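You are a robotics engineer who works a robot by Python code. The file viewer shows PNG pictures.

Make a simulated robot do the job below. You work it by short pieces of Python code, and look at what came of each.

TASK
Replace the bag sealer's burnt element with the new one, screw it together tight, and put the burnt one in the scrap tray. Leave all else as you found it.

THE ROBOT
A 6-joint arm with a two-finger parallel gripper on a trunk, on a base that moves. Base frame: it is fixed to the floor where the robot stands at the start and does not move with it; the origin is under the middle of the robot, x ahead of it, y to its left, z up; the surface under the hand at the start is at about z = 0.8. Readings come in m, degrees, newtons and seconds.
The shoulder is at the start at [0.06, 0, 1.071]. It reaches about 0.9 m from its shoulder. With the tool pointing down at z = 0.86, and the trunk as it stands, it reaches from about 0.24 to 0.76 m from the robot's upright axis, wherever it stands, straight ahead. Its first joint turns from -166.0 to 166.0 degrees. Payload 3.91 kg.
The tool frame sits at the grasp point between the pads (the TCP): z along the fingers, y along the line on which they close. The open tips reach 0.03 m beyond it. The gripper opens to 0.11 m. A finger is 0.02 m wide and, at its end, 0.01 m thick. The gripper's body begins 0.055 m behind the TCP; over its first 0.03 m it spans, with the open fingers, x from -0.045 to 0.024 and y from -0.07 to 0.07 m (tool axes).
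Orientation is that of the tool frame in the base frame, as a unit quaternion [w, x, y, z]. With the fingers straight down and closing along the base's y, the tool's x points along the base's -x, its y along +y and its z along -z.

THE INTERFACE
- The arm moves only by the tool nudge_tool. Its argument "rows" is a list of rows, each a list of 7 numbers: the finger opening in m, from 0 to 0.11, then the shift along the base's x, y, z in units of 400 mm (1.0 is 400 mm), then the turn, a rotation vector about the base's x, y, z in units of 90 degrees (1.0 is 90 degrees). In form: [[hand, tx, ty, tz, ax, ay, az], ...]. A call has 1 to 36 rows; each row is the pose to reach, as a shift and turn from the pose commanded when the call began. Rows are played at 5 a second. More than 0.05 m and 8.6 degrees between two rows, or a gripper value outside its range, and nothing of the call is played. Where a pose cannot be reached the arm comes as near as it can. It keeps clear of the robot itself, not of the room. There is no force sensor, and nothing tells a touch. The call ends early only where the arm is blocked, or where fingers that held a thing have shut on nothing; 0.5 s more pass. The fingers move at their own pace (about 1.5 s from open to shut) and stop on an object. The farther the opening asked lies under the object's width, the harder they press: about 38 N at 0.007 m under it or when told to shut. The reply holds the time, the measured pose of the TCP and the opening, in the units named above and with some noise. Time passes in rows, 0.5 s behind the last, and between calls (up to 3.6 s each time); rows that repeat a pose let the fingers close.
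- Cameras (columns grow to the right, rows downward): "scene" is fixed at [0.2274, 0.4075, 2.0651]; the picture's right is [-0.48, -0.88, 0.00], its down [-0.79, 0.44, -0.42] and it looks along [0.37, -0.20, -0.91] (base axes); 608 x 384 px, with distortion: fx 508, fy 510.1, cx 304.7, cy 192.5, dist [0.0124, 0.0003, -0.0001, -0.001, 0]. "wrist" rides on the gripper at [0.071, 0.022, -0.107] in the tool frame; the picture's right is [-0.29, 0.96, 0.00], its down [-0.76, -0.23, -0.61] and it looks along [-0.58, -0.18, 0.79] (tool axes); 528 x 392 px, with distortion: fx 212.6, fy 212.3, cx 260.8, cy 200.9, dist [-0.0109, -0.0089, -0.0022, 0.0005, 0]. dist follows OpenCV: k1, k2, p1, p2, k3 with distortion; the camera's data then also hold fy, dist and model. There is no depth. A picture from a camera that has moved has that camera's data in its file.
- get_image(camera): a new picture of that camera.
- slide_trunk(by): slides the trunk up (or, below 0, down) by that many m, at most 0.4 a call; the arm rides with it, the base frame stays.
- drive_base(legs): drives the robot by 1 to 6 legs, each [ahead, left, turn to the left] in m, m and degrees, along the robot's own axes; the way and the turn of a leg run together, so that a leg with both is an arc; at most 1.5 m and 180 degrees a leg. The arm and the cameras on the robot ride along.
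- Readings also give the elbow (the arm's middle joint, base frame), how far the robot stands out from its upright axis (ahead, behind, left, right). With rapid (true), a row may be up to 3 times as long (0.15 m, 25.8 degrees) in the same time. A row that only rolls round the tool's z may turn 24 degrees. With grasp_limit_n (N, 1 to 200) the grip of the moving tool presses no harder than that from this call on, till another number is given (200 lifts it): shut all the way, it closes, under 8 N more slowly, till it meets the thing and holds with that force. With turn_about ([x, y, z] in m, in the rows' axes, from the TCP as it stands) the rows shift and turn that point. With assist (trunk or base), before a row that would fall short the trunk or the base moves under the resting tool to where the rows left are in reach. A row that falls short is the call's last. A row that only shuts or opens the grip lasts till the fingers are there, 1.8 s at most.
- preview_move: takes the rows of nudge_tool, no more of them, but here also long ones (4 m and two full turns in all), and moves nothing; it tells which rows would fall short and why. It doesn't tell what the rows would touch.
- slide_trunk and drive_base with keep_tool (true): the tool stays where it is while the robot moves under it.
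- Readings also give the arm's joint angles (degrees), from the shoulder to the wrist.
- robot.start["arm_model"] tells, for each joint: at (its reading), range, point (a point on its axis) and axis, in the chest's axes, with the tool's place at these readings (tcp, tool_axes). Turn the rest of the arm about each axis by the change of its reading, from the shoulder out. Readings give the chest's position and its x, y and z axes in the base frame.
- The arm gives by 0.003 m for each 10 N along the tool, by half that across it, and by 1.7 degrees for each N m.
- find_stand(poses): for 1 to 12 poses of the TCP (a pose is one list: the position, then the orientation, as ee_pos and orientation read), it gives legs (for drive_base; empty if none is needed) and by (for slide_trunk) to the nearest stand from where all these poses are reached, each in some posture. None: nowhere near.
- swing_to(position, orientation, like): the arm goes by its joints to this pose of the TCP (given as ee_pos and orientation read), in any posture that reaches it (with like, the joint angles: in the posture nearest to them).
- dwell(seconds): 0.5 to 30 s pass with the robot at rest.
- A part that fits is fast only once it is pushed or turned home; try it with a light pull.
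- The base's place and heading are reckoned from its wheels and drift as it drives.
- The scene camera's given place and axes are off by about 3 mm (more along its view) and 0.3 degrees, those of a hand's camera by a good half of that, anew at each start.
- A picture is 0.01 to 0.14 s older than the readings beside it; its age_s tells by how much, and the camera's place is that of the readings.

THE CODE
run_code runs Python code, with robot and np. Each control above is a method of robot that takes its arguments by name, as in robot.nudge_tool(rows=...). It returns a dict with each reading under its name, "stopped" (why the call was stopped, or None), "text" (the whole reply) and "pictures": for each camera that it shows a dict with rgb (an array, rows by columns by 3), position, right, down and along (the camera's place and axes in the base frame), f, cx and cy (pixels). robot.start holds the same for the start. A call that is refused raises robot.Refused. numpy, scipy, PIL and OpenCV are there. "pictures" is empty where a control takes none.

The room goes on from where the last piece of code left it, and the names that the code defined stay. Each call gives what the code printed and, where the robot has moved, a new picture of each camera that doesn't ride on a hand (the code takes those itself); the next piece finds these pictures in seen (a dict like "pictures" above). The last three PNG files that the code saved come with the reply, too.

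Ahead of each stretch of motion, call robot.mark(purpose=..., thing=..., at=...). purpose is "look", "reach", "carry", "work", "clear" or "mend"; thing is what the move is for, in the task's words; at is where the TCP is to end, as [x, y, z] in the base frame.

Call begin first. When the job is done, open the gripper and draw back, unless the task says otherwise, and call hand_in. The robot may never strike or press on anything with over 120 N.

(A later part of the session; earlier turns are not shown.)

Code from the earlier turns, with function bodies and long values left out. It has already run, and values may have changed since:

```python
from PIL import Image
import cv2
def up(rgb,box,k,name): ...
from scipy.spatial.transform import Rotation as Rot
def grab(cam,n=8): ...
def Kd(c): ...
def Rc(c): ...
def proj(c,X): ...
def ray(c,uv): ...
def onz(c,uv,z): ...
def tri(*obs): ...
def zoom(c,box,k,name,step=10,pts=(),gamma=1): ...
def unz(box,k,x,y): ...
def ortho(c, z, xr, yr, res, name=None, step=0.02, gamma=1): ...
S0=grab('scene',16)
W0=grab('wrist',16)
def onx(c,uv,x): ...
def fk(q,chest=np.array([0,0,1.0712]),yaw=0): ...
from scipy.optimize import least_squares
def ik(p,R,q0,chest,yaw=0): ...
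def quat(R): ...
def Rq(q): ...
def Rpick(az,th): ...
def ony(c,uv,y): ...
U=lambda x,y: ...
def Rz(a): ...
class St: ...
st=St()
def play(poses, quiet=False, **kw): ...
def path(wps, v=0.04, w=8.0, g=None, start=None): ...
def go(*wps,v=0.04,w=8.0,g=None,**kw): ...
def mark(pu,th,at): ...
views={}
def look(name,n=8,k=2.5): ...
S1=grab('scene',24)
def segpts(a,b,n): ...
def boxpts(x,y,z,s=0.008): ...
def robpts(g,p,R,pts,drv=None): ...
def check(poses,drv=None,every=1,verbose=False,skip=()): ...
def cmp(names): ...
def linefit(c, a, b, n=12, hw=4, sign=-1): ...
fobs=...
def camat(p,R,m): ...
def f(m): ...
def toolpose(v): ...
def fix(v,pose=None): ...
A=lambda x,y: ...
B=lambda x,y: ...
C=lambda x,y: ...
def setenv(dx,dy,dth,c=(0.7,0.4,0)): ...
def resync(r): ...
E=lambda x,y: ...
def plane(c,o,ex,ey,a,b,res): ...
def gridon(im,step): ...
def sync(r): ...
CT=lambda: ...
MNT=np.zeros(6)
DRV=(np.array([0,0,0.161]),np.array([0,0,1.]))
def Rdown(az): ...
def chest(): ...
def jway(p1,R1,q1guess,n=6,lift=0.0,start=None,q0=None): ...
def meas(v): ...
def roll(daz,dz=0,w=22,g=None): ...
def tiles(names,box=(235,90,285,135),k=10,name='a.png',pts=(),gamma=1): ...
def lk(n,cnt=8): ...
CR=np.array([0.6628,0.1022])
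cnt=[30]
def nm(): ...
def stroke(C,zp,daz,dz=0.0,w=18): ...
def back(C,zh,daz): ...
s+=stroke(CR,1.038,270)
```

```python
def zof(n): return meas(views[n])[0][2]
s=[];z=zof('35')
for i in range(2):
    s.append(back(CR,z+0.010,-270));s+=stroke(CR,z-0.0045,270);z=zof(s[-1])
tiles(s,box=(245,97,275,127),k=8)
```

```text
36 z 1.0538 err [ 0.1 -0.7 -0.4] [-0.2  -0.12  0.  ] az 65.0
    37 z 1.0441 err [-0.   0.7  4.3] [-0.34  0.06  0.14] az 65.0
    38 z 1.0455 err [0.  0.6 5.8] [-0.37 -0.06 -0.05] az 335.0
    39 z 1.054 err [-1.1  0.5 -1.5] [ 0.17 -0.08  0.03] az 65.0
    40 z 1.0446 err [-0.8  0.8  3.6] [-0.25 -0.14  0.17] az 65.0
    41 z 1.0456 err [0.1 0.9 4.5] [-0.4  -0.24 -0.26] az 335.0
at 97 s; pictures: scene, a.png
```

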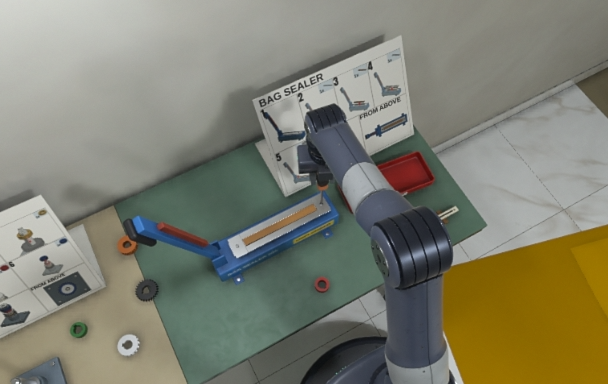

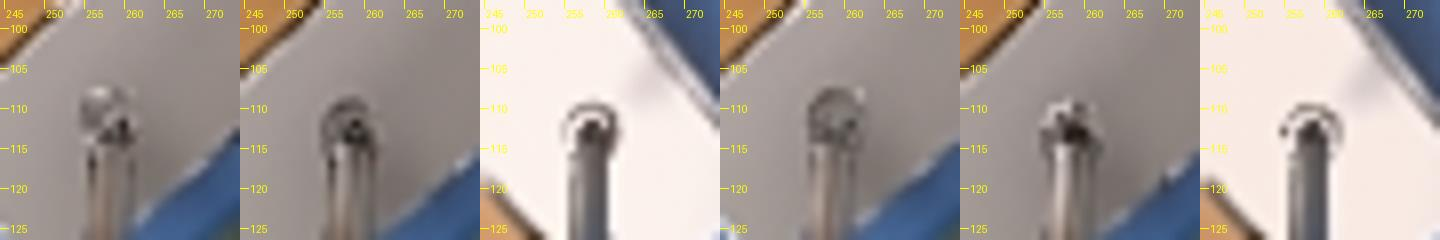

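```python
K_,D_=Kd(W0);gy,gx=np.mgrid[0:392,0:528]
NR=cv2.undistortPoints(np.stack([gx,gy],-1).reshape(-1,1,2).astype(float),K_,D_).reshape(392,528,2);NR=np.concatenate([NR,np.ones((392,528,1))],2)
HM=np.ones((392,528),np.uint8);cv2.fillPoly(HM,[np.array([(0,392),(20,330),(65,298),(98,248),(170,228),(200,160),(235,130),(248,100),(272,100),(280,130),(305,135),(328,198),(408,180),(455,225),(528,300),(528,392)])],0)
SC=np.array([0.667,0.219]);SA=Rz(-1.4)[:2,:2]
def cast(c):
    d=NR@Rc(c);o=c['position'];best=np.full((392,528),9.);
    def hit(t,ok):
        m=ok&(t>0)&(t<best);best[m]=t[m]
    for z,hx,y0,y1 in((.877,.027,-.134,.134),(.861,.04,-.15,.185)):
        t=(z-o[2])/d[...,2];X=o+d*t[...,None];L=(X[...,:2]-SC)@SA;hit(t,(abs(L[...,0])<hx+.002)&(L[...,1]>y0-.002)&(L[...,1]<y1+.002))
    t=(.8-o[2])/d[...,2];X=o+d*t[...,None];hit(t,(X[...,0]>.425)&(X[...,0]<1.02)&(X[...,1]>-.275))
    n=Rz(-1.4)@np.array([-.263,0,.15]);t=((np.array([.756,.155,.8])-o)@n)/(d@n);X=o+d*t[...,None];hit(t,(X[...,2]>.8)&(X[...,2]<1.06)&(X[...,1]<.158)&(X[...,1]>-.26))
    return o+d*best[...,None],best<9
def hp(c):
    G=np.log(c['flt'].mean(2)+10).astype(np.float32);return cv2.GaussianBlur(G,(0,0),1.2)-cv2.GaussianBlur(G,(0,0),5)
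def relpose(ref,n):
    p0,R0=meas(views[ref]);c0=camat(p0,R0,MNT);X,ok=cast(c0);G0=hp(views[ref]);G=hp(views[n])
    g=np.hypot(*np.gradient(G0));m=ok&(HM>0)&(g>0.008);m[:8]=0;m[:,:8]=0;m[:,-8:]=0
    X=X[m];I=G0[m];p1,R1=meas(views[n])
    from scipy.ndimage import map_coordinates
    def pose(x): return p1+x[:3]*1e-3,Rot.from_rotvec(x[3:]*3e-3).as_matrix()@R1
    def f(x):
        uv=proj(camat(*pose(x),MNT),X);return map_coordinates(G,[uv[:,1],uv[:,0]],order=1,mode='nearest').astype(float)-I
    def J(x): return np.stack([(f(x+e*.1)-f(x-e*.1))/.2 for e in np.eye(6)],1)
    r=least_squares(f,np.zeros(6),jac=J,loss='soft_l1',f_scale=.01);return pose(r.x)
def tips(ref,ns):
    for n in ns:
        p,R=relpose(ref,n);print(n,'tcp z %.5f'%p[2],'tip mm',((p+R@DRV[0])*1e3).round(2),'cmd z %.4f'%views[n]['cp'][2])
tips('35',['27','32','35','38','41']);tips('34',['31','34','37','40'])
```

```text
27 tcp z 1.04298 tip mm [662.46 101.78 881.98] cmd z 1.0370
32 tcp z 1.04357 tip mm [662.33 101.86 882.57] cmd z 1.0375
35 tcp z 1.04422 tip mm [662.11 101.92 883.22] cmd z 1.0380
38 tcp z 1.04474 tip mm [662.02 101.88 883.74] cmd z 1.0397
41 tcp z 1.04536 tip mm [662.21 101.76 884.37] cmd z 1.0410
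31 tcp z 1.04352 tip mm [661.96 102.83 882.52] cmd z 1.0375
34 tcp z 1.04409 tip mm [661.83 102.4  883.09] cmd z 1.0380
37 tcp z 1.04468 tip mm [661.95 102.27 883.68] cmd z 1.0397
40 tcp z 1.04526 tip mm [662.03 102.48 884.26] cmd z 1.0410
at 97 s; pictures: none, as the robot has not moved
```

```python
zprev=1.04536;s=[]
for i in range(3):
    s.append(back(CR,zprev+0.010,-270));s+=stroke(CR,zprev-0.004,270)
    z0=relpose('34',s[-2])[0][2];z=relpose('35',s[-1])[0][2];print('start',z0,'end',z,'rise',(z-zprev)*1e3)
    done=abs(z-zprev-0.0006)>0.00015;zprev=z
    if done: break
tiles(s[-6:],box=(245,97,275,127),k=8)
```

```text
42 z 1.0564 err [-1.   1.5  1.1] [ 0.04 -0.06  0.13] az 65.0
    43 z 1.0456 err [-0.9  1.1  4.2] [-0.24 -0.12  0.18] az 65.0
    44 z 1.0456 err [-0.8  0.1  4.3] [-0.34 -0.1   0.11] az 335.0
start 1.0458428073005213 end 1.045955809482614 rise 0.5958094826139515
    45 z 1.0554 err [-0.8  1.8 -0.6] [-0.2   0.22  0.24] az 65.0
    46 z 1.0463 err [-1.   0.1  4.3] [-0.23 -0.14 -0.14] az 65.0
    47 z 1.0464 err [-0.8  0.1  4.4] [-0.24 -0.23 -0.03] az 335.0
start 1.0464459204624215 end 1.046410834412898 rise 0.45502493028393154
    48 z 1.0571 err [-0.1  1.8  0.7] [0.11 0.04 0.13] az 65.0
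    49 z 1.0477 err [-0.6  0.8  5.3] [-0.2  -0.03  0.28] az 65.0
    50 z 1.0442 err [-0.9  1.   1.8] [ 0.03  0.04 -1.3 ] az 335.0
start 1.0479293340221252 end 1.0438206752922745 rise -2.5901591206234365
at 122 s; pictures: scene, a.png
```

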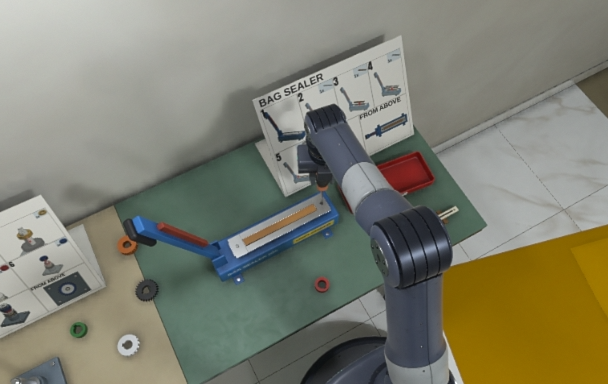

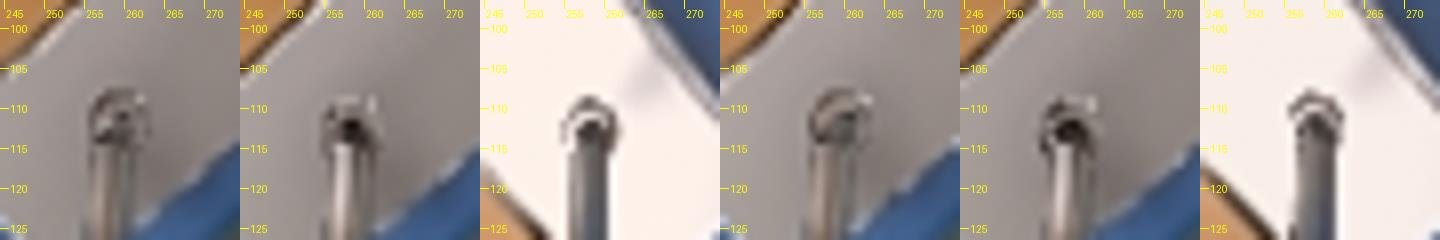

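```python
look('50b',n=20,k=0)
tips('35',['44','47','50']);cmp(['47','50']);print(st.last['gripper_width'])
tiles(['47','50b'],box=(215,90,295,235),k=8,gamma=2)
tiles(['47','50b'],box=(245,97,275,127),k=22,gamma=2.5,name='b.png')
S=grab('scene',24);views['S']=S;views['S1']=S1
tiles(['S1','S'],box=(305,180,340,220),k=20,name='c.png')
```

```text
44 tcp z 1.04596 tip mm [662.23 101.78 884.96] cmd z 1.0414
47 tcp z 1.04641 tip mm [662.13 102.19 885.41] cmd z 1.0420
50 tcp z 1.04382 tip mm [661.26 103.5  882.82] cmd z 1.0424
47 ee [-0.8  0.5  4.7] [-0.19 -0.31 -0.07] cam [-0.1  1.   3.2] [-0.31 -0.21 -0.03] fk [-1.4 -1.3  5.3] [-0.21 -0.18  0.02] [0.1188, 0.1816, 1.0718]
50 ee [-1.1  0.8  1.4] [ 0.02  0.11 -1.35] cam [0.1 1.9 1.6] [-0.03  0.03 -1.28] fk [-1.9  0.3  2.3] [ 0.1  -0.01 -1.26] [0.1186, 0.1828, 1.0717]
0.0318
at 122 s; pictures: a.png, b.png, c.png
```

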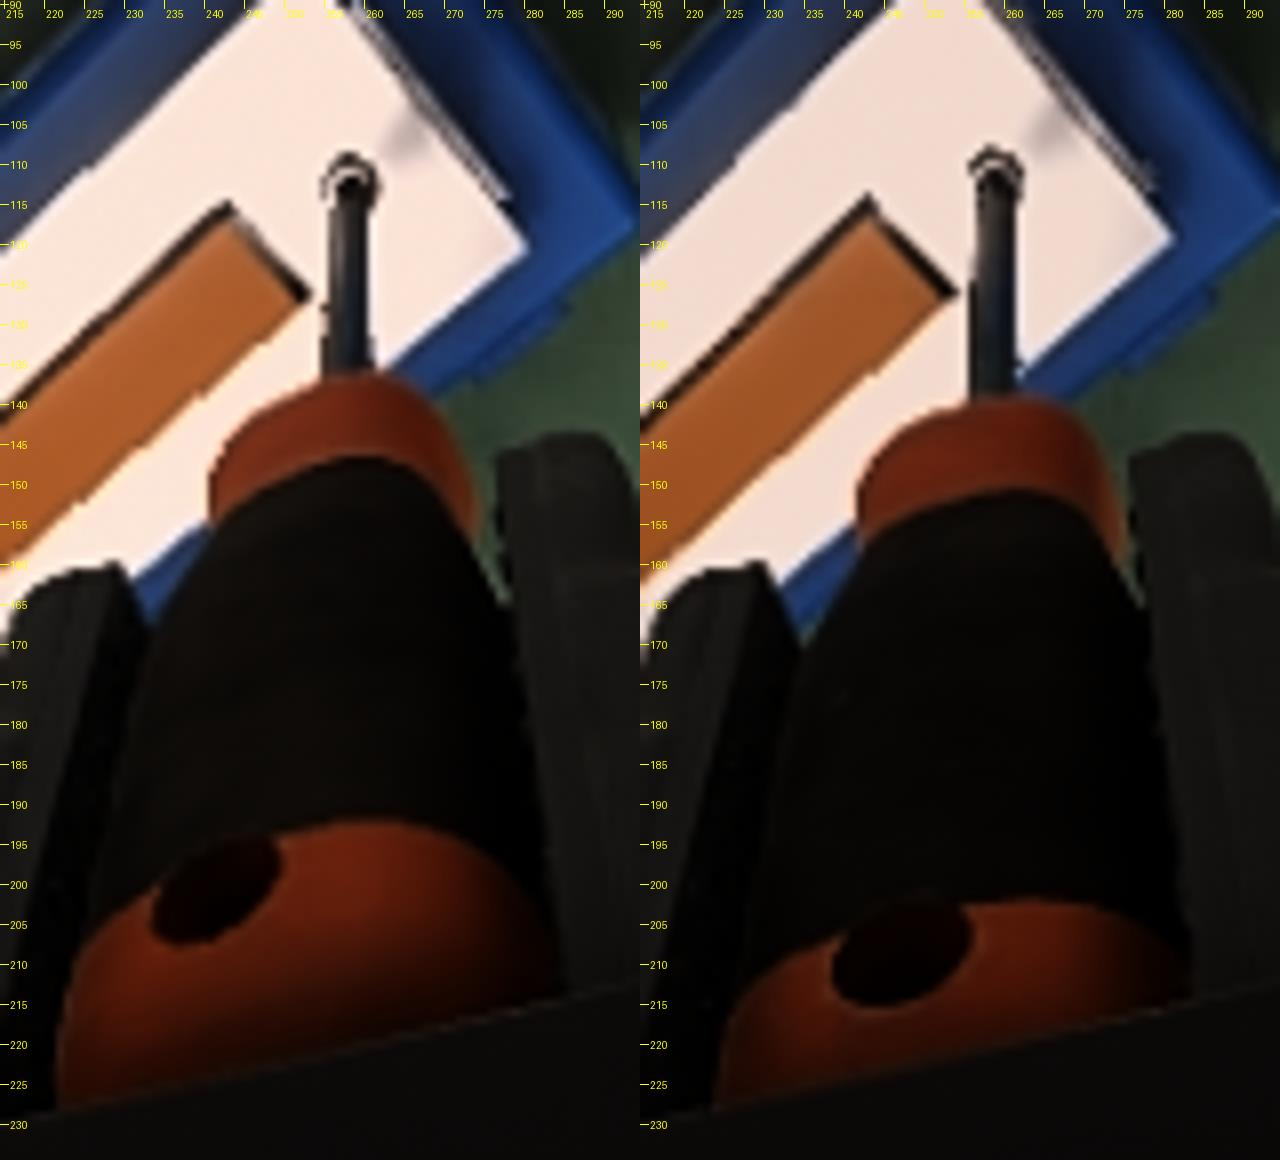

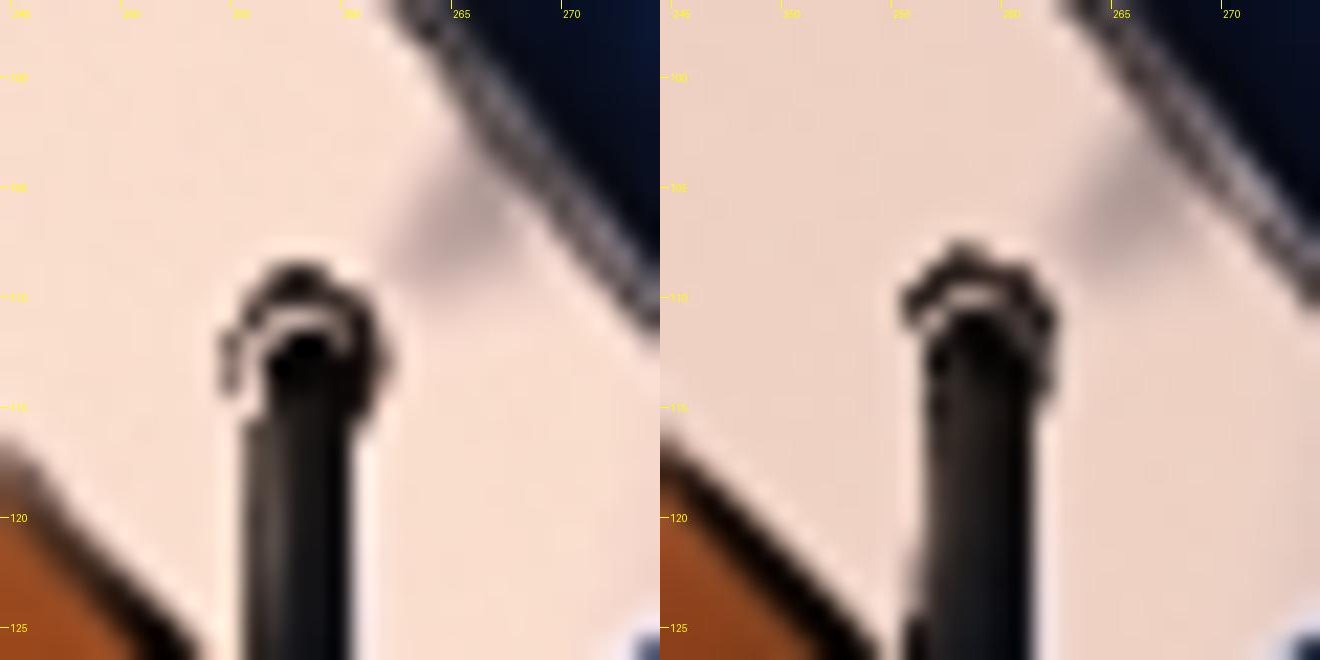

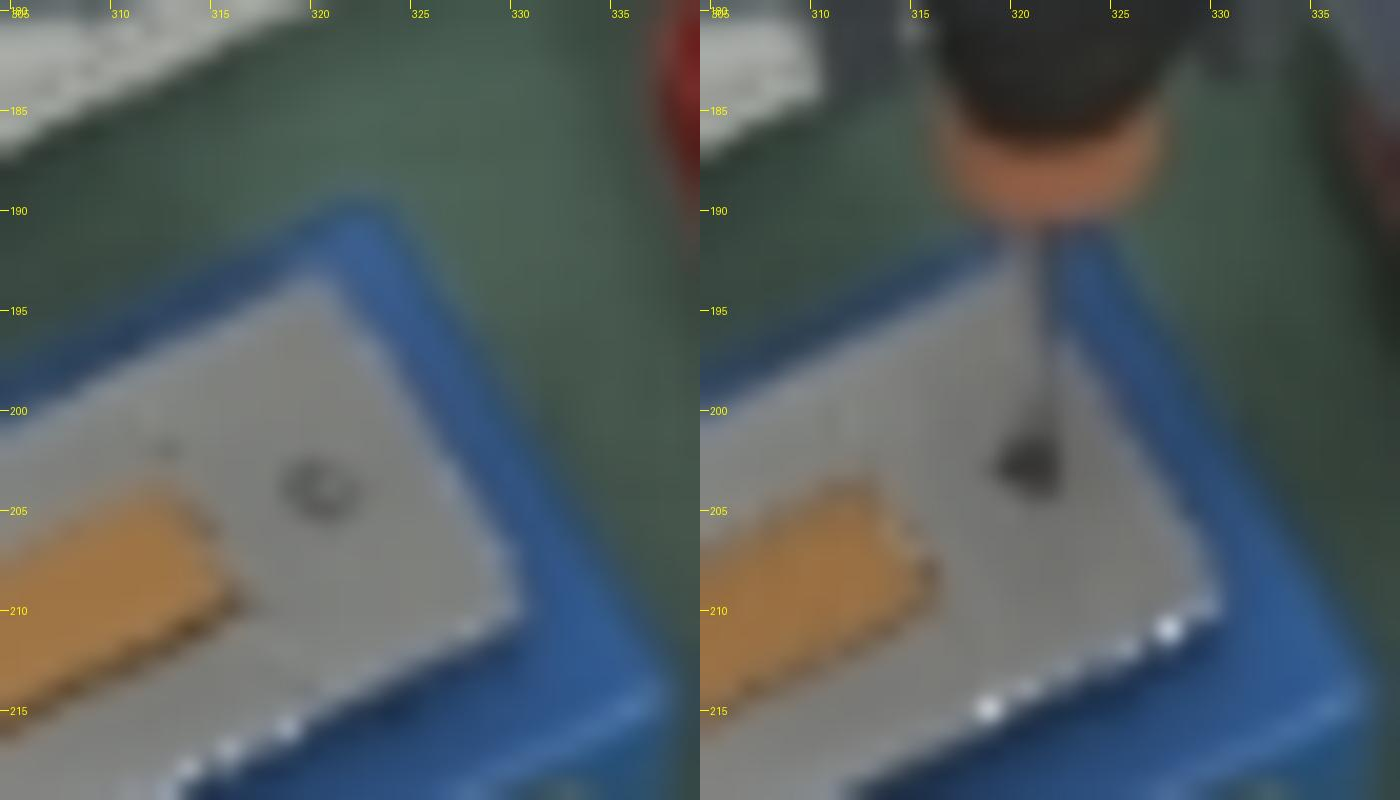

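```python
mark('clear','right screw',[*CR,1.062])
play([(0.0,st.p+[0,0,0.001],Rdown(332.5)),(0.0,st.p+[0,0,0.004],Rdown(332.5)),(0.0,st.p+[0,0,0.010],Rdown(332.5)),(0.0,np.r_[CR,1.062],Rdown(332.5))]);lk('51',16)
tiles(['50b','51'],box=(215,90,295,235),k=8,gamma=2)
views['S']=grab('scene',24);tiles(['S1','S'],box=(305,180,340,220),k=20,name='c.png')
```

```text
t 123.4 cmd [0.6628 0.1022 1.062 ] err mm [-1.2 -0.1  1.5] deg [0.03 0.11 0.21] w 0.0312 q [8.7, 33.6, 0.0, 72.8, 0.0, 73.7, -162.1] stop None
    51 z 1.0623 err [-0.9 -0.2  0.3] [0.   0.1  0.21] az 332.5
at 123 s; pictures: scene, a.png, c.png
```

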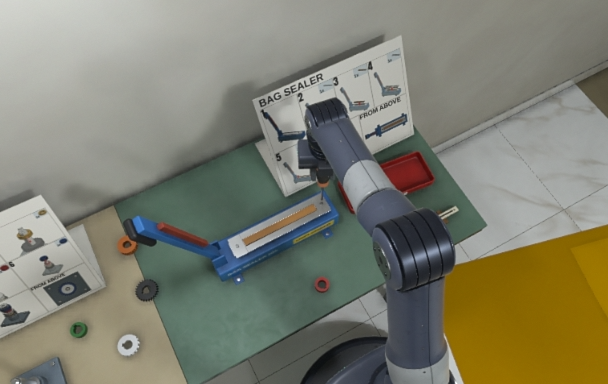

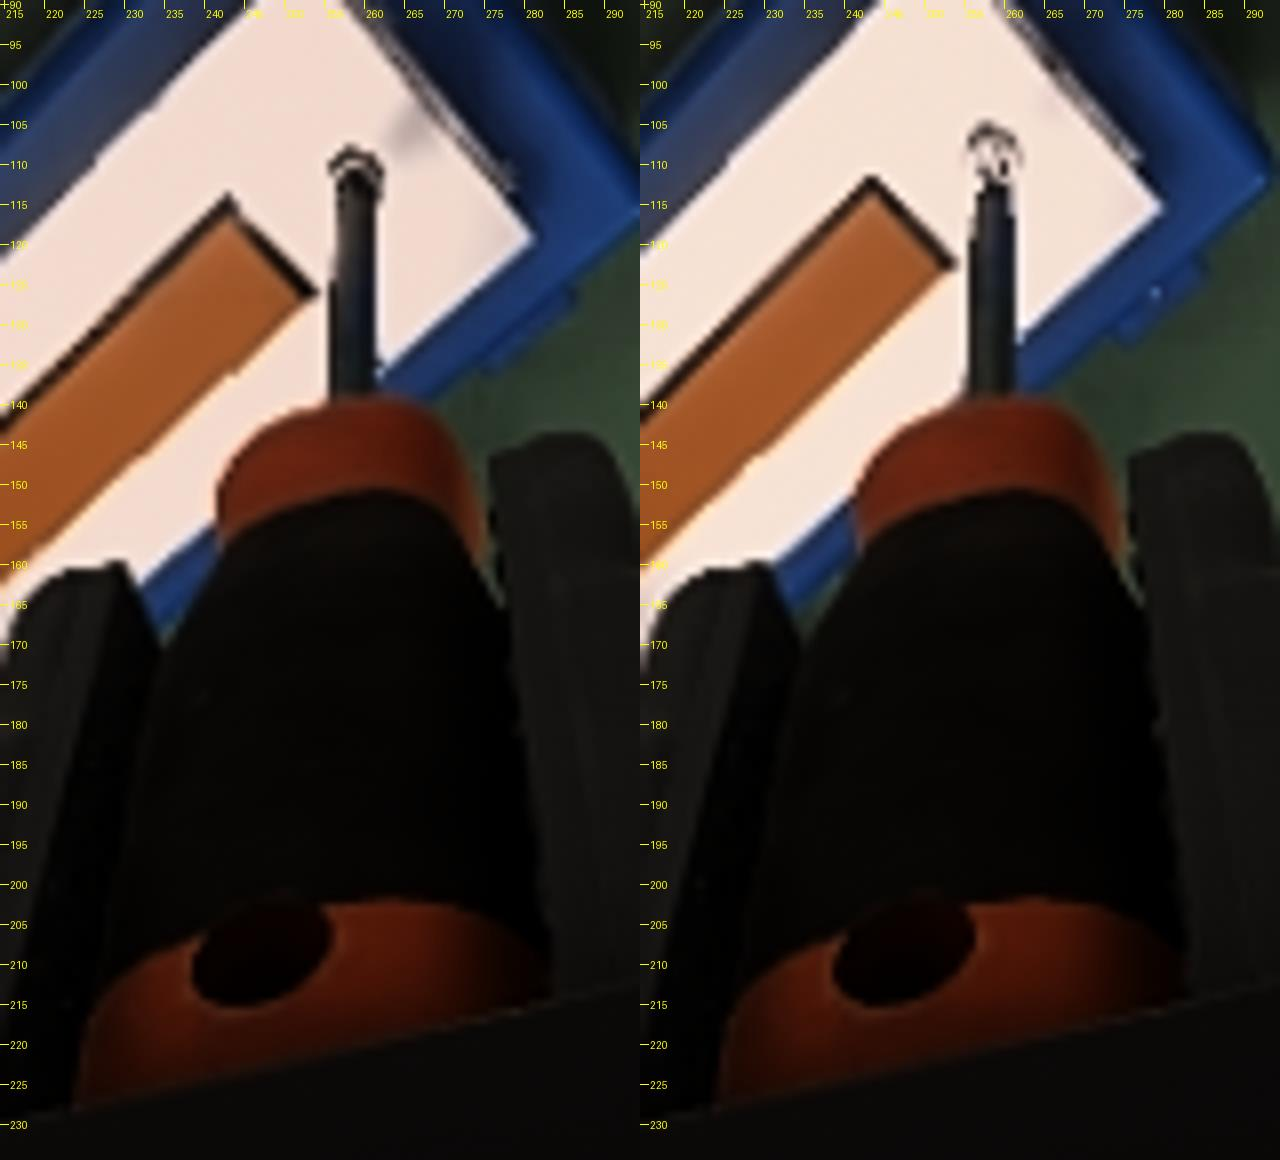

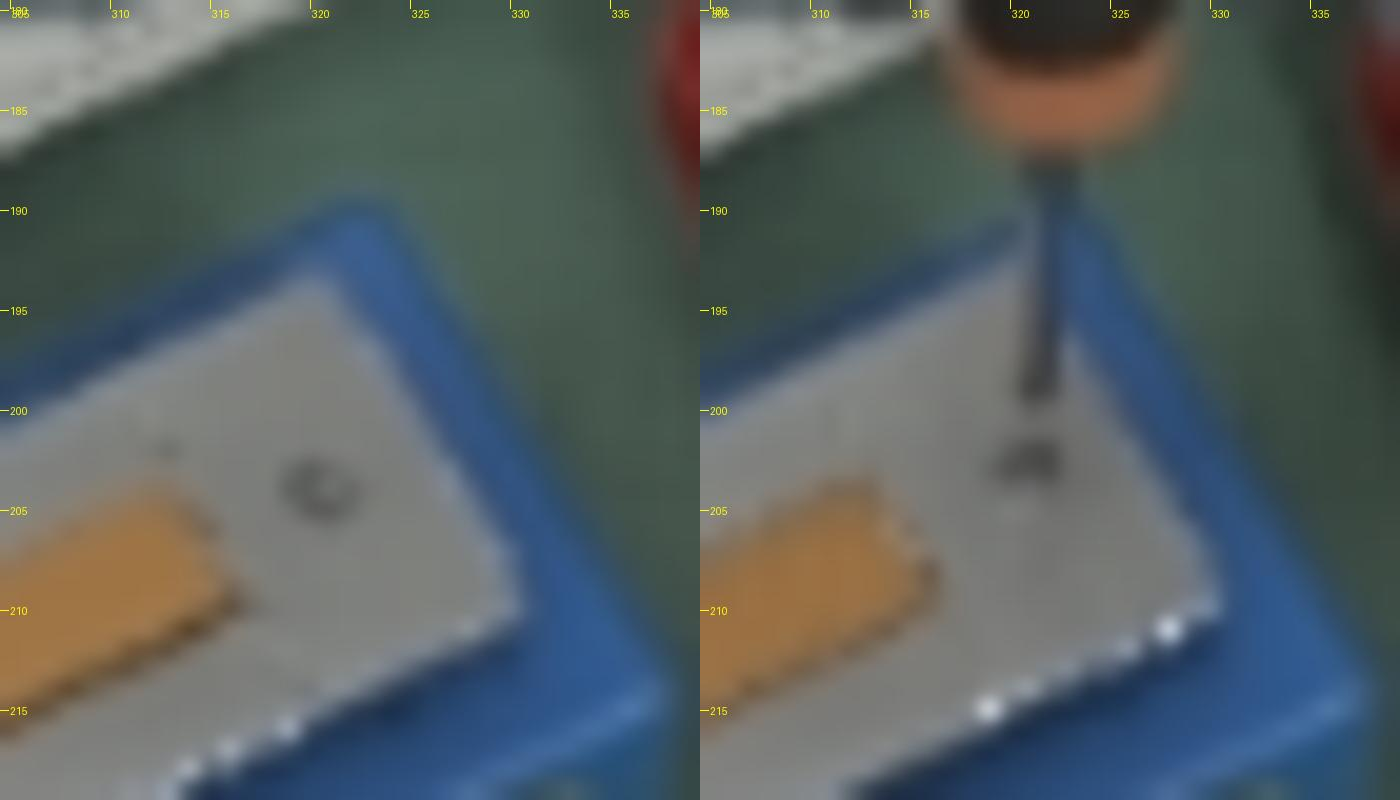

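```python
def cambox(p,R,hx=.012,hy=.012,z0=0,z1=-.025):
    c=camat(p,R,np.zeros(6));return np.array([c['position']+a*c['right']+b*c['down']+d*c['along'] for a in(-hx,hx) for b in(-hy,hy) for d in(z0,z1)])
o=[]
for Sx,n in((S0,'0'),(views['S'],'51')):
    p,R=meas(views[n]);
    if n=='51': p=p+[0.0035,0.0165,0];R=Rz(1.2)@R
    P=proj(Sx,cambox(p,R));m=P.mean(0).astype(int);zoom(Sx,(m[0]-25,m[1]-25,m[0]+25,m[1]+25),14,'tmp.jpg',5,P,0.6);o.append(np.array(Image.open('tmp.jpg')))
Image.fromarray(np.hstack(o)).save('a.png')
B=cambox(np.zeros(3),np.eye(3));print(np.c_[np.hypot(B[:,0],B[:,1]),B[:,2]])
V={k:fix(views[k],meas(views[k])) for k in ['8','9','10','20','21','22']}
print('sL',*tri((V['10'],(472.7,49.4)),(V['20'],(409.5,166.8)),(V['22'],(51.5,37))));print('sR',*tri((V['8'],(97.5,14.5)),(V['20'],(260.8,110.2)),(V['22'],(256.9,110.6)),(V['21'],(258.2,108.5))))
```

```text
[[ 0.0846 -0.0997]
 [ 0.0997 -0.1195]
 [ 0.0658 -0.1143]
 [ 0.0809 -0.1341]
 [ 0.0848 -0.0997]
 [ 0.0998 -0.1195]
 [ 0.066  -0.1143]
 [ 0.081  -0.1341]]
sL [0.6694 0.3372 0.8792] [array([-1.25,  2.78]), array([0.9 , 1.25]), array([3.73, 2.08])]
sR [0.6622 0.1016 0.8789] [array([4.42, 1.96]), array([2.42, 1.16]), array([2.24, 2.43]), array([2.11, 2.61])]
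at 123 s; pictures: a.png
```

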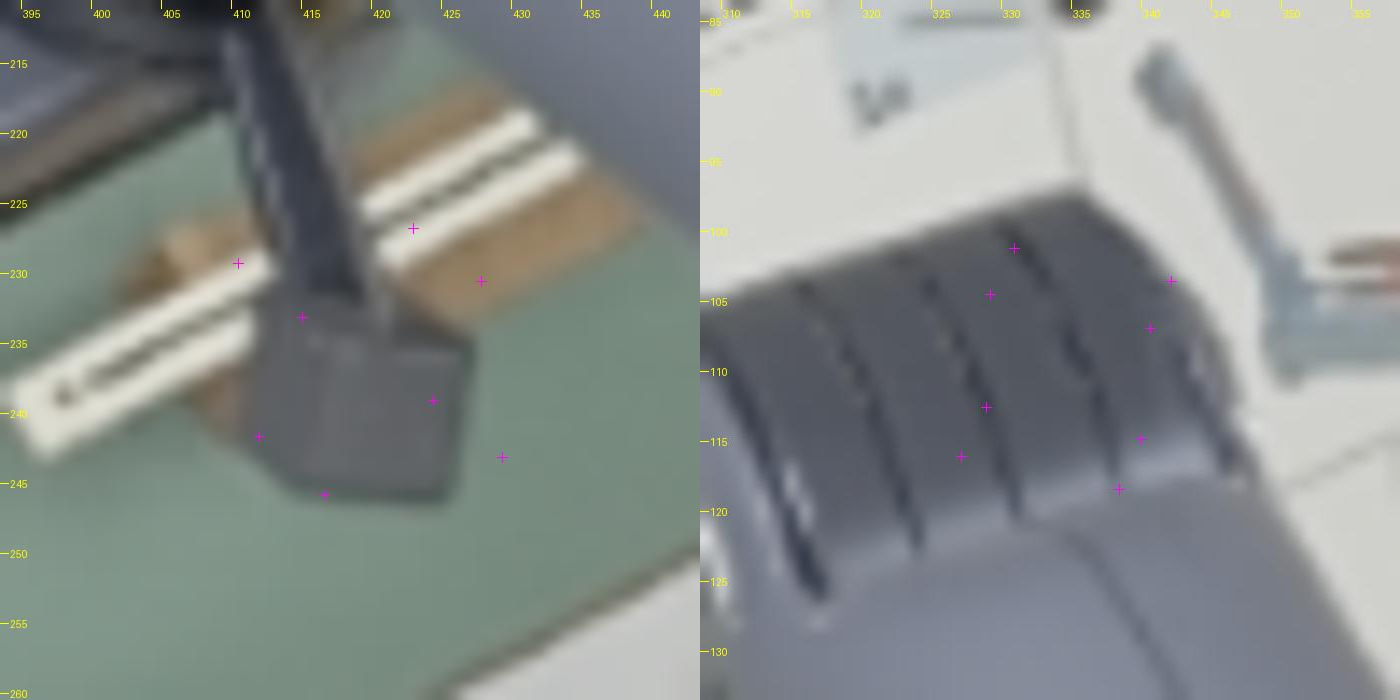

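```python
Z=lambda x,y:np.array([x/2.5-.5,y/2.5-.5])
OB={'20':dict(bRn=Z(699,153),bLn=Z(1057,311),fnr=Z(643,209),fnl=Z(1075,386),ffl=Z(1010,460),wnr=Z(691,268),wfr=Z(677,307),sL=(409.5,166.8),sR=(260.8,110.2),cR=Z(46,194)),
'21':dict(bRn=Z(565,194),bRf=Z(735,260),fnr=Z(587,280),ffr=Z(686,318),wnr=Z(641,231),wfr=Z(679,246),cL=Z(829,200),sR=(258.2,108.5)),
'22':dict(bRf=Z(663,144),ffr=Z(691,235),ffl=Z(93,12),fnl=Z(111,147),wfr=Z(619,246),wnr=Z(606,286),cR=Z(1198,309),sL=(51.5,37),sR=(256.9,110.6)),
'8':dict(bRn=Z(452,26),bLn=Z(634,471),cL=Z(270,244),wnr=Z(303,83),wfr=Z(259,105),fnl=Z(579,527),sR=(97.5,14.5)),
'9':dict(bLf=Z(646,428),ffl=Z(705,479),fnl=Z(854,440)),
'10':dict(bLf=Z(827,240),ffl=Z(1027,233),fnl=Z(1277,158),sL=(472.7,49.4)),
'11':dict(bLf=unz((160,0),4,846,321)),'13':dict(bLf=unz((160,0),4,779,293)),
'16':dict(bLn=Z(887,99)),'17':dict(bLn=Z(902,233))}
def bundle(OB,extra=None):
    vs=list(OB);ks=sorted({k for o in OB.values() for k in o});P0={n:meas(views[n]) for n in vs}
    X0=np.array([tri(*[(camat(*P0[n],MNT),OB[n][k]) for n in vs if k in OB[n]])[0] for k in ks])
    def un(x):
        m=x[:6]*1e-3;D=x[6:6+6*len(vs)].reshape(-1,6)*1e-3;X=X0+x[6+6*len(vs):].reshape(-1,3)*1e-3
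        return m,{n:(P0[n][0]+d[:3],Rot.from_rotvec(d[3:]).as_matrix()@P0[n][1]) for n,d in zip(vs,D)},dict(zip(ks,X)),D
    def f(x):
        m,PS,X,D=un(x);r=[]
        for n in vs: r.append(((proj(camat(*PS[n],m),[X[k] for k in OB[n]])-np.array(list(OB[n].values())))/0.4).ravel())
        return np.r_[np.concatenate(r),m[:3]/.0017,m[3:]/.003,(D[:,:3]/.0005).ravel(),(D[:,3:]/.001).ravel()]
    r=least_squares(f,np.zeros(6+6*len(vs)+3*len(ks)),loss='soft_l1');m,PS,X,D=un(r.x)
    sd=np.sqrt(np.diag(np.linalg.inv(r.jac.T@r.jac)))
    print('mount',m[:3]*1e3,np.degrees(m[3:]),'sd',sd[:6],'rms',r.fun.std());return m,PS,X
MNT,PS,XS=bundle(OB)
for k in XS:print(k,XS[k])
print(proj(CT(),[[0,0,.175],[.01,0,.03]]+[o[0] for o in fobs]),[o[1] for o in fobs])
```

```text
mount [-2.5129  2.1651 -1.4021] [ 0.0057 -0.0011  0.069 ] sd [0.5833 0.5103 0.9383 2.0645 1.5556 1.8574] rms 0.5759949578969866
bLf [0.7242 0.3678 0.8068]
bLn [0.616  0.3707 0.8051]
bRf [0.7162 0.1094 0.8082]
bRn [0.6089 0.1118 0.8062]
cL [0.7554 0.1576 0.8075]
cR [ 0.7444 -0.2562  0.8104]
ffl [0.696  0.3515 0.8789]
ffr [0.6889 0.0866 0.8785]
fnl [0.643  0.3529 0.8791]
fnr [0.6351 0.0886 0.8778]
sL [0.6687 0.3378 0.8818]
sR [0.6624 0.1019 0.882 ]
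wfr [0.6733 0.1189 0.8792]
wnr [0.6532 0.1194 0.8783]
[[258.2645 110.1094]
 [251.9364 151.7026]
 [206.1685 164.7195]
 [217.3924 186.6972]
 [301.7366 137.5621]
 [181.7073 171.6877]
 [194.3533 192.7109]
 [332.1118 128.9575]] [array([205.8333, 167.    ]), array([216., 187.]), array([302.8333, 139.1667]), array([180.9286, 173.7857]), array([193.0714, 193.0714]), array([333.6667, 129.8333])]
at 123 s; pictures: none, as the robot has not moved
```

```python
setenv(0.003,-0.017,-1.4)
TOFF=np.array([0.0011,0.0011,0])
def TP(C,z,az): R=Rdown(az);return (np.r_[C,z]-R@TOFF,R)
CL=np.array([0.6688,0.3372])
w1=[TP([0.664,0.15],1.075,315),TP([0.668,0.30],1.068,265),TP(CL,1.052,250)]
check(path(w1+[TP(CL,1.051,205),TP(CL,1.05,160)]),DRV)
mark('carry','screwdriver',[*CL,1.05])
go(*w1);lk('52',12)
def twist(C,z0,z1,a0,a1,w=18):
    n=int(np.ceil(abs(a1-a0)/w))+1;d=np.ones(n);d[0]=d[-1]=.5;s=np.cumsum(d)/d.sum()
    return [(0.0,*TP(C,z0+(z1-z0)*t,a0+(a1-a0)*t)) for t in s]
try: play(twist(CL,1.052,1.052,250,160))
except robot.Refused as e: print(e);play(twist(CL,1.052,1.052,250,160,8.3))
lk('53',16)
tiles(['52','53'],box=(245,97,275,127),k=20);zoom(views['53'],(0,0,528,392),2.5,'b.png',20)
```

```text
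24 rows; ikerr 0.0000 qmin [ -18.   32.    0.   68.   -0.   74. -158.] qmax [ 8. 38.  0. 73. -0. 75. 37.] dq [ 3.  1.  0.  1.  0.  1. 10.]
   [(('shaft', 'frame'), 0.015, 23), (('body', 'lever'), 0.024, 15), (('shaft', 'body'), 0.034, 23), (('shaft', 'lever'), 0.037, 11), (('handle', 'lever'), 0.052, 11), (('fing', 'lever'), 0.061, 14)]
t 127.0 cmd [0.6702 0.3379 1.052 ] err mm [-0.6  0.9  0.3] deg [0.25 0.04 0.21] w 0.0311 q [-18.1, 37.8, 0.0, 67.9, 0.2, 74.3, -52.8] stop None
    52 z 1.0521 err [-0.4  0.5  0.1] [0.17 0.09 0.2 ] az 250.0
t 128.6 cmd [0.6695 0.3358 1.052 ] err mm [-0.4  0.3 -0.2] deg [-0.36 -0.05 -0.04] w 0.0311 q [-18.2, 37.6, 0.0, 68.3, -0.3, 74.1, 37.6] stop None
    53 z 1.0515 err [-1.   0.6 -0.5] [-0.32 -0.05  0.02] az 160.0
at 129 s; pictures: scene, a.png, b.png
```

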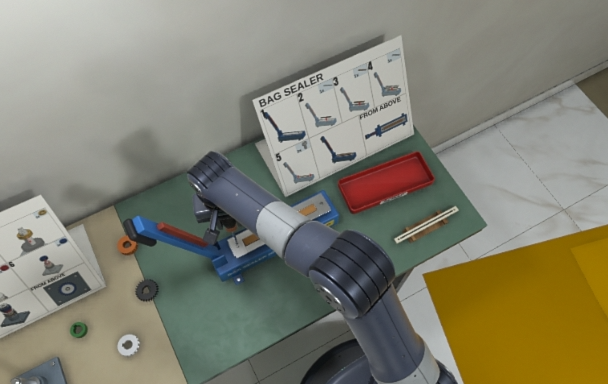

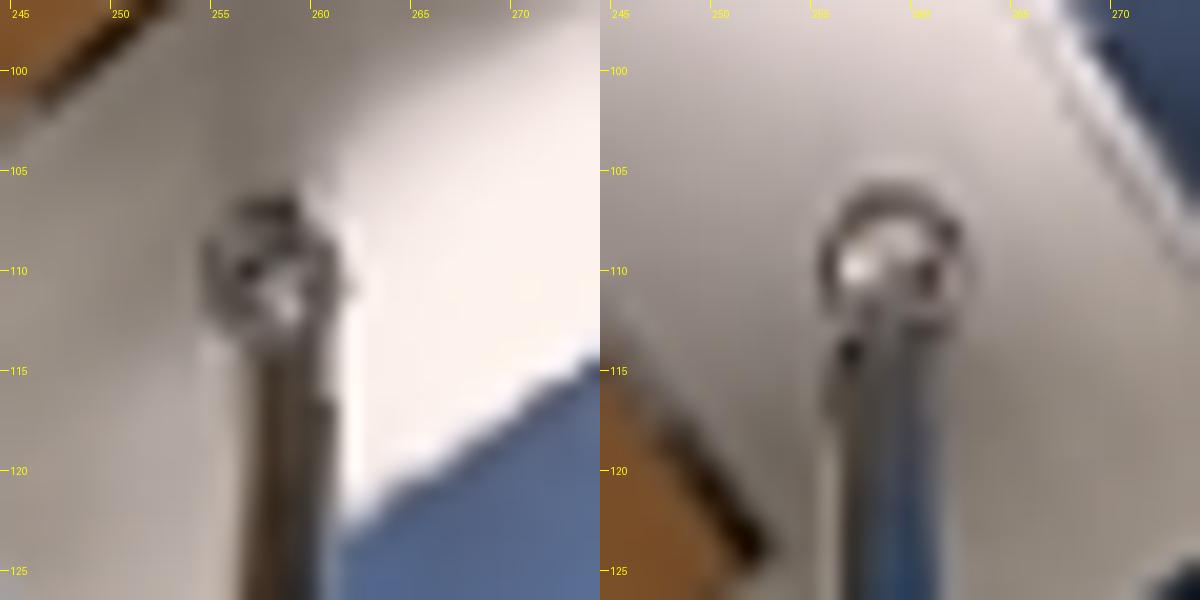

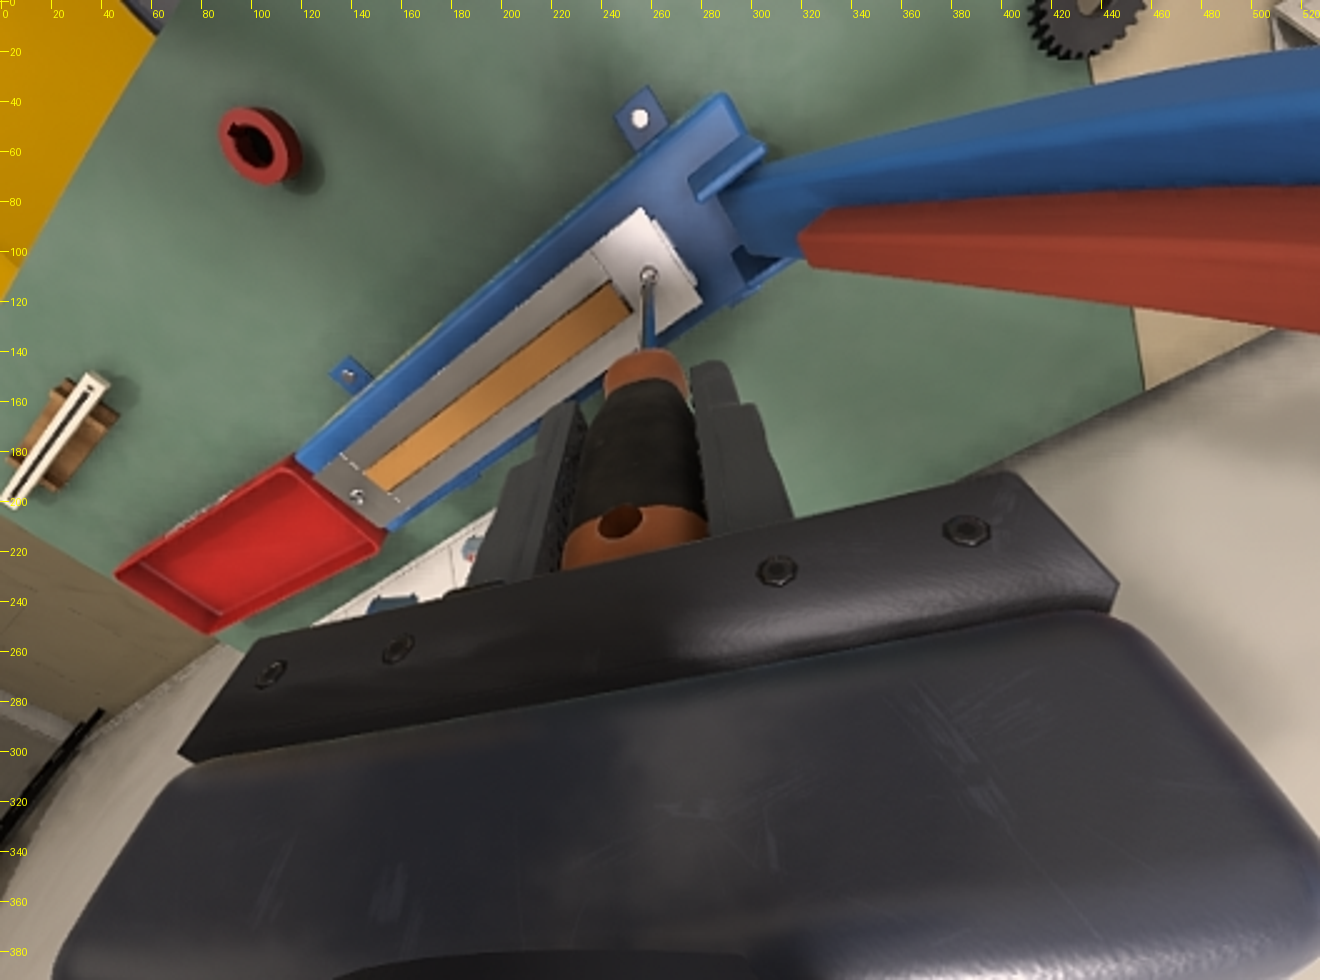

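```python
v=fix(views['53'],meas(views['53']))
zoom(v,(125,175,170,220),20,'b.png',5,proj(v,[XS['sR']+[0,0,d] for d in(-.004,0,.005)]+[XS['wnr'],XS['wfr'],XS['fnr'],XS['ffr']]))
CL=np.array([0.6694,0.3373])
def azof(): return np.degrees(np.arctan2(st.R[1,0],st.R[0,0]))%360
def stroke2(C,zp,a0,a1,w=18):
    go(TP(C,zp,a0),v=0.008,quiet=True);a=nm();lk(a)
    play(twist(C,zp,zp,a0,a1,w),quiet=True);b=nm();lk(b);return a,b
def back2(C,zh,a0,a1):
    ps=path([TP(C,zh,a0)],v=0.012);play(ps+[ps[-1]]+twist(C,zh,zh,a0,a1,22),quiet=True)
mark('work','left screw',[*CL,1.036])
A0,B0=stroke2(CL,1.035,160,340,w=12);zprev=zof(B0);LS=[(A0,B0)]
for i in range(2):
    back2(CL,zprev+0.009,340,160);a,b=stroke2(CL,zprev-0.0045,160,340);LS.append((a,b))
    z0=relpose(A0,a)[0][2];z=relpose(B0,b)[0][2];print('start',z0,'end',z,'rise',(z-zprev)*1e3,st.last['gripper_width']);zprev=z
tiles([n for l in LS for n in l],box=(235,97,285,227),k=5)
```

```text
51 z 1.041 err [-0.8  0.6  6. ] [-0.21 -0.05  0.17] az 160.0
    52 z 1.0403 err [ 0.2 -0.4  5.3] [-0.    0.28 -0.06] az 340.0
    53 z 1.0397 err [-0.8  1.   4. ] [-0.13  0.1   0.22] az 160.0
    54 z 1.0409 err [-0.5  0.3  5.1] [-0.1   0.27  0.03] az 340.0
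start 1.0404843563698438 end 1.0406743631555617 rise 0.40593103577779566 0.0311
    55 z 1.0409 err [-0.8  0.2  4.7] [0.01 0.11 0.14] az 160.0
    56 z 1.0414 err [-0.1  0.5  5.2] [-0.18  0.24 -0.01] az 340.0
start 1.0409270331788611 end 1.0410724715498256 rise 0.39810839426390743 0.0311
at 147 s; pictures: scene, b.png, a.png
```

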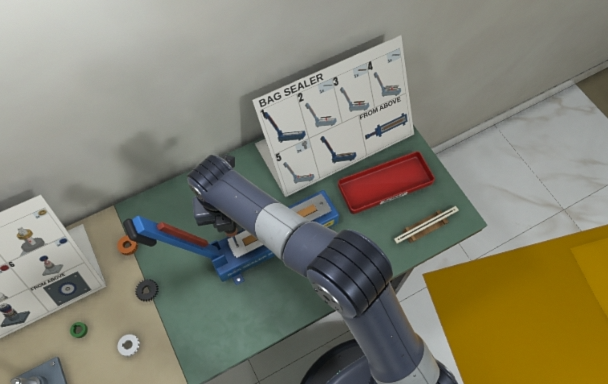

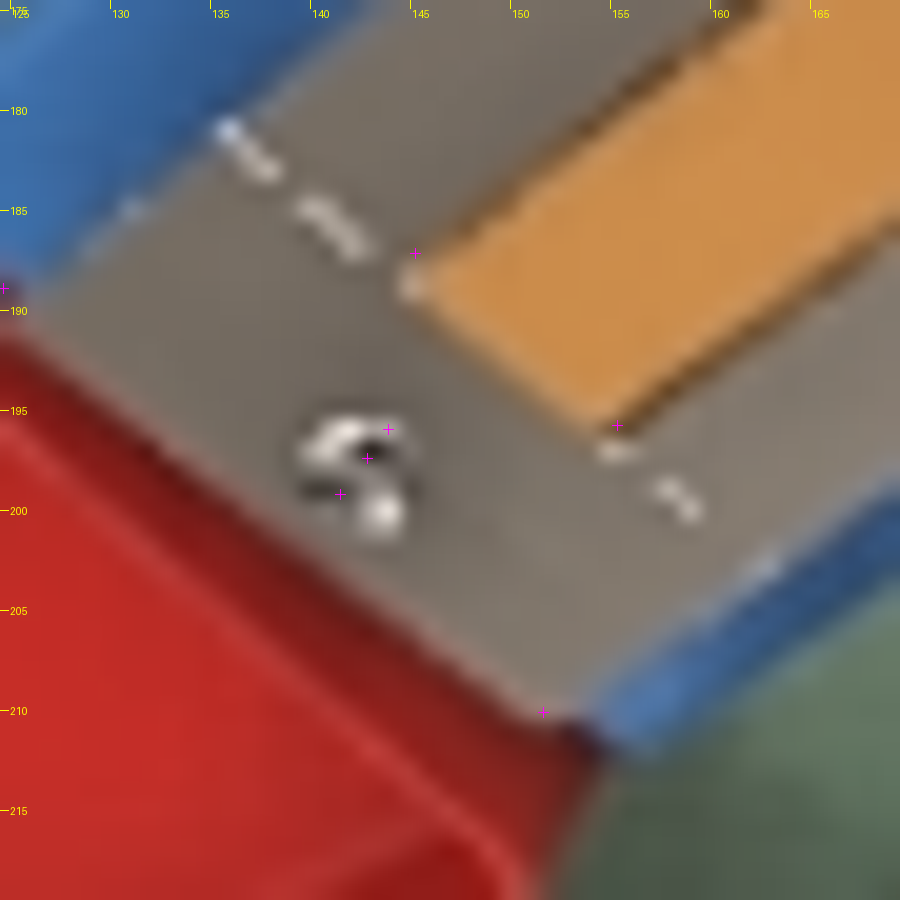

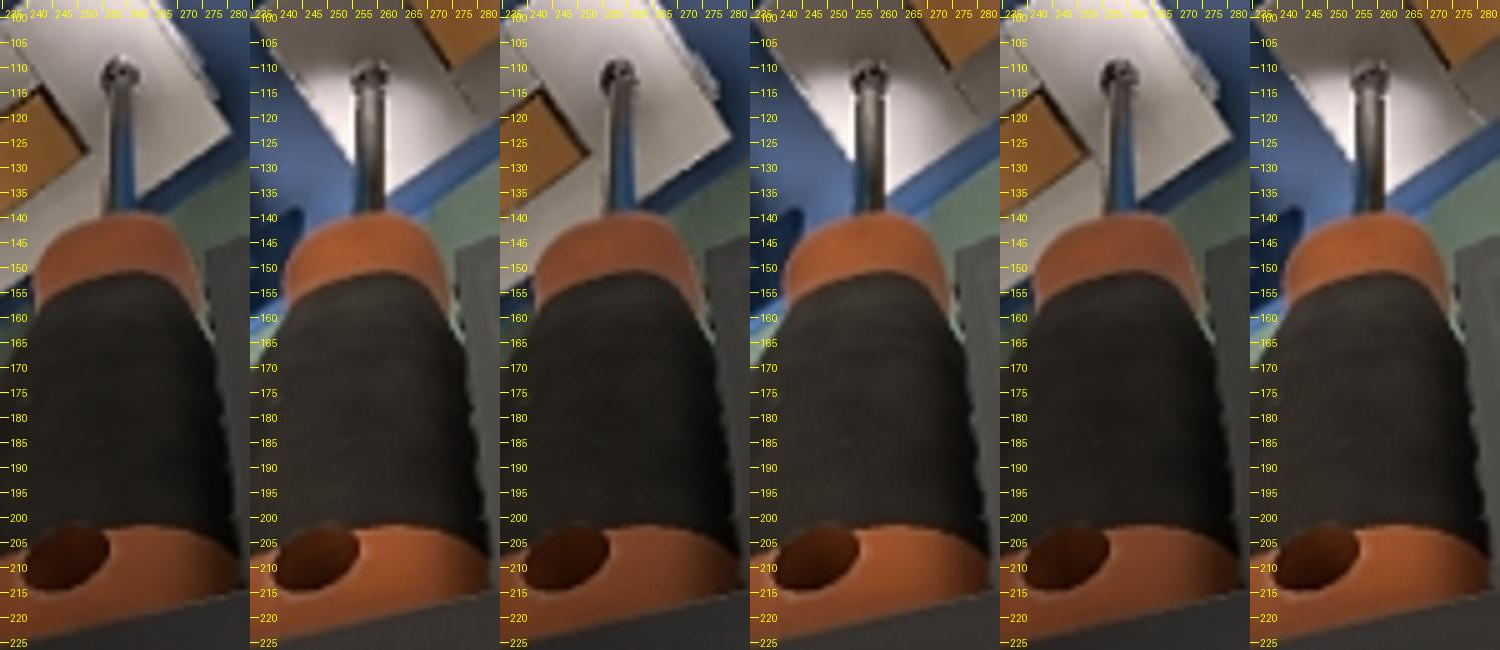

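```python
def yawerr(n): return Rot.from_matrix(relpose(B0,n)[1]@views[n]['cR'].T).as_rotvec(degrees=True)[2]
def more(k):
    global zprev
    for i in range(k):
        back2(CL,zprev+0.009,340,160);a,b=stroke2(CL,zprev-0.0042,160,340);LS.append((a,b))
        z0=relpose(A0,a)[0][2];z=relpose(B0,b)[0][2];ye=yawerr(b);print(len(LS),'start %.5f end %.5f rise %.3f yaw %.2f'%(z0,z,(z-zprev)*1e3,ye),st.last['gripper_width'])
        bad=abs(z-zprev-.0004)>.00008 or abs(ye)>.5;zprev=z
        if bad: break
more(7)
```

```text
57 z 1.0414 err [-0.6  0.7  4.5] [-0.11 -0.03  0.14] az 160.0
    58 z 1.0416 err [-0.1  0.3  4.7] [-0.08  0.2  -0.09] az 340.0
4 start 1.04130 end 1.04149 rise 0.416 yaw -0.14 0.0311
    59 z 1.042 err [-0.6  0.1  4.7] [-0.22  0.05 -0.1 ] az 160.0
    60 z 1.0417 err [-0.7 -0.3  4.5] [-0.11  0.11 -0.22] az 340.0
5 start 1.04175 end 1.04183 rise 0.347 yaw -0.32 0.0311
    61 z 1.0418 err [-0.3  0.1  4.1] [0.05 0.13 0.33] az 160.0
    62 z 1.0422 err [-0.8  0.6  4.6] [-0.24  0.1  -0.11] az 340.0
6 start 1.04210 end 1.04230 rise 0.461 yaw -0.12 0.0311
    63 z 1.0419 err [-0.5  0.   3.8] [0.03 0.21 0.21] az 160.0
    64 z 1.0427 err [-0.2 -0.6  4.6] [-0.01  0.25 -0.01] az 340.0
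7 start 1.04254 end 1.04263 rise 0.334 yaw -0.26 0.0311
    65 z 1.0424 err [-1.1 -0.1  4. ] [ 0.05  0.17 -0.04] az 160.0
    66 z 1.0432 err [-1.   0.7  4.8] [-0.14  0.07  0.21] az 340.0
8 start 1.04298 end 1.04299 rise 0.356 yaw 0.13 0.0311
    67 z 1.0426 err [-0.3  0.2  3.8] [-0.05  0.13  0.26] az 160.0
    68 z 1.0434 err [-0.2 -0.7  4.6] [-0.02  0.25 -0.19] az 340.0
9 start 1.04337 end 1.04346 rise 0.471 yaw -0.17 0.0311
    69 z 1.0438 err [-1.7 -0.2  4.6] [0.11 0.06 0.18] az 160.0
    70 z 1.0444 err [-1.2  0.8  5.1] [-0.24 -0.   -0.05] az 340.0
10 start 1.04375 end 1.04386 rise 0.403 yaw -0.03 0.0311
at 193 s; pictures: scene
```

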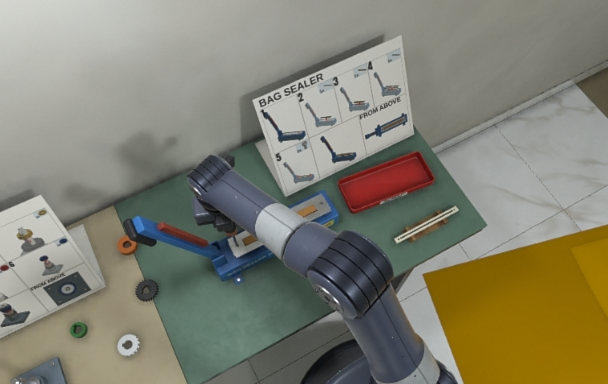

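```python
def lag(n): return Rot.from_matrix(meas(views[n])[1]@views[n]['cR'].T).as_rotvec(degrees=True)[2]
back2(CL,zprev+0.009,340,160);zp=zprev-0.0035
go(TP(CL,zp,160),v=0.008,quiet=True);a=nm();lk(a);z0=relpose(A0,a)[0][2];print('start',z0);s=[a]
if abs(z0-1.04415)<0.0002:
  for az in range(160,340,45):
    play(twist(CL,zp,zp,az,az+45,15),quiet=True);b=nm();lk(b);s.append(b)
    if abs(lag(b))>0.55 or abs(st.last['gripper_width']-.0311)>.00025: print('blocked',st.last['gripper_width']);break
  else: print('end',relpose(B0,b)[0][2])
tiles(s,box=(235,97,285,227),k=5)
```

```text
71 z 1.0445 err [-0.9 -0.4  4.1] [0.03 0.03 0.19] az 160.0
start 1.044148299382069
    72 z 1.044 err [-1.2  0.2  3.6] [-0.1  -0.1  -0.15] az 205.0
    73 z 1.0438 err [-1.   0.3  3.5] [-0.17 -0.15 -0.11] az 250.0
    74 z 1.0438 err [-0.9  0.5  3.4] [-0.18  0.04 -0.08] az 295.0
    75 z 1.0445 err [-1.  -0.1  4.1] [-0.1   0.12 -0.14] az 340.0
end 1.0439487725076337
at 202 s; pictures: scene, a.png
```

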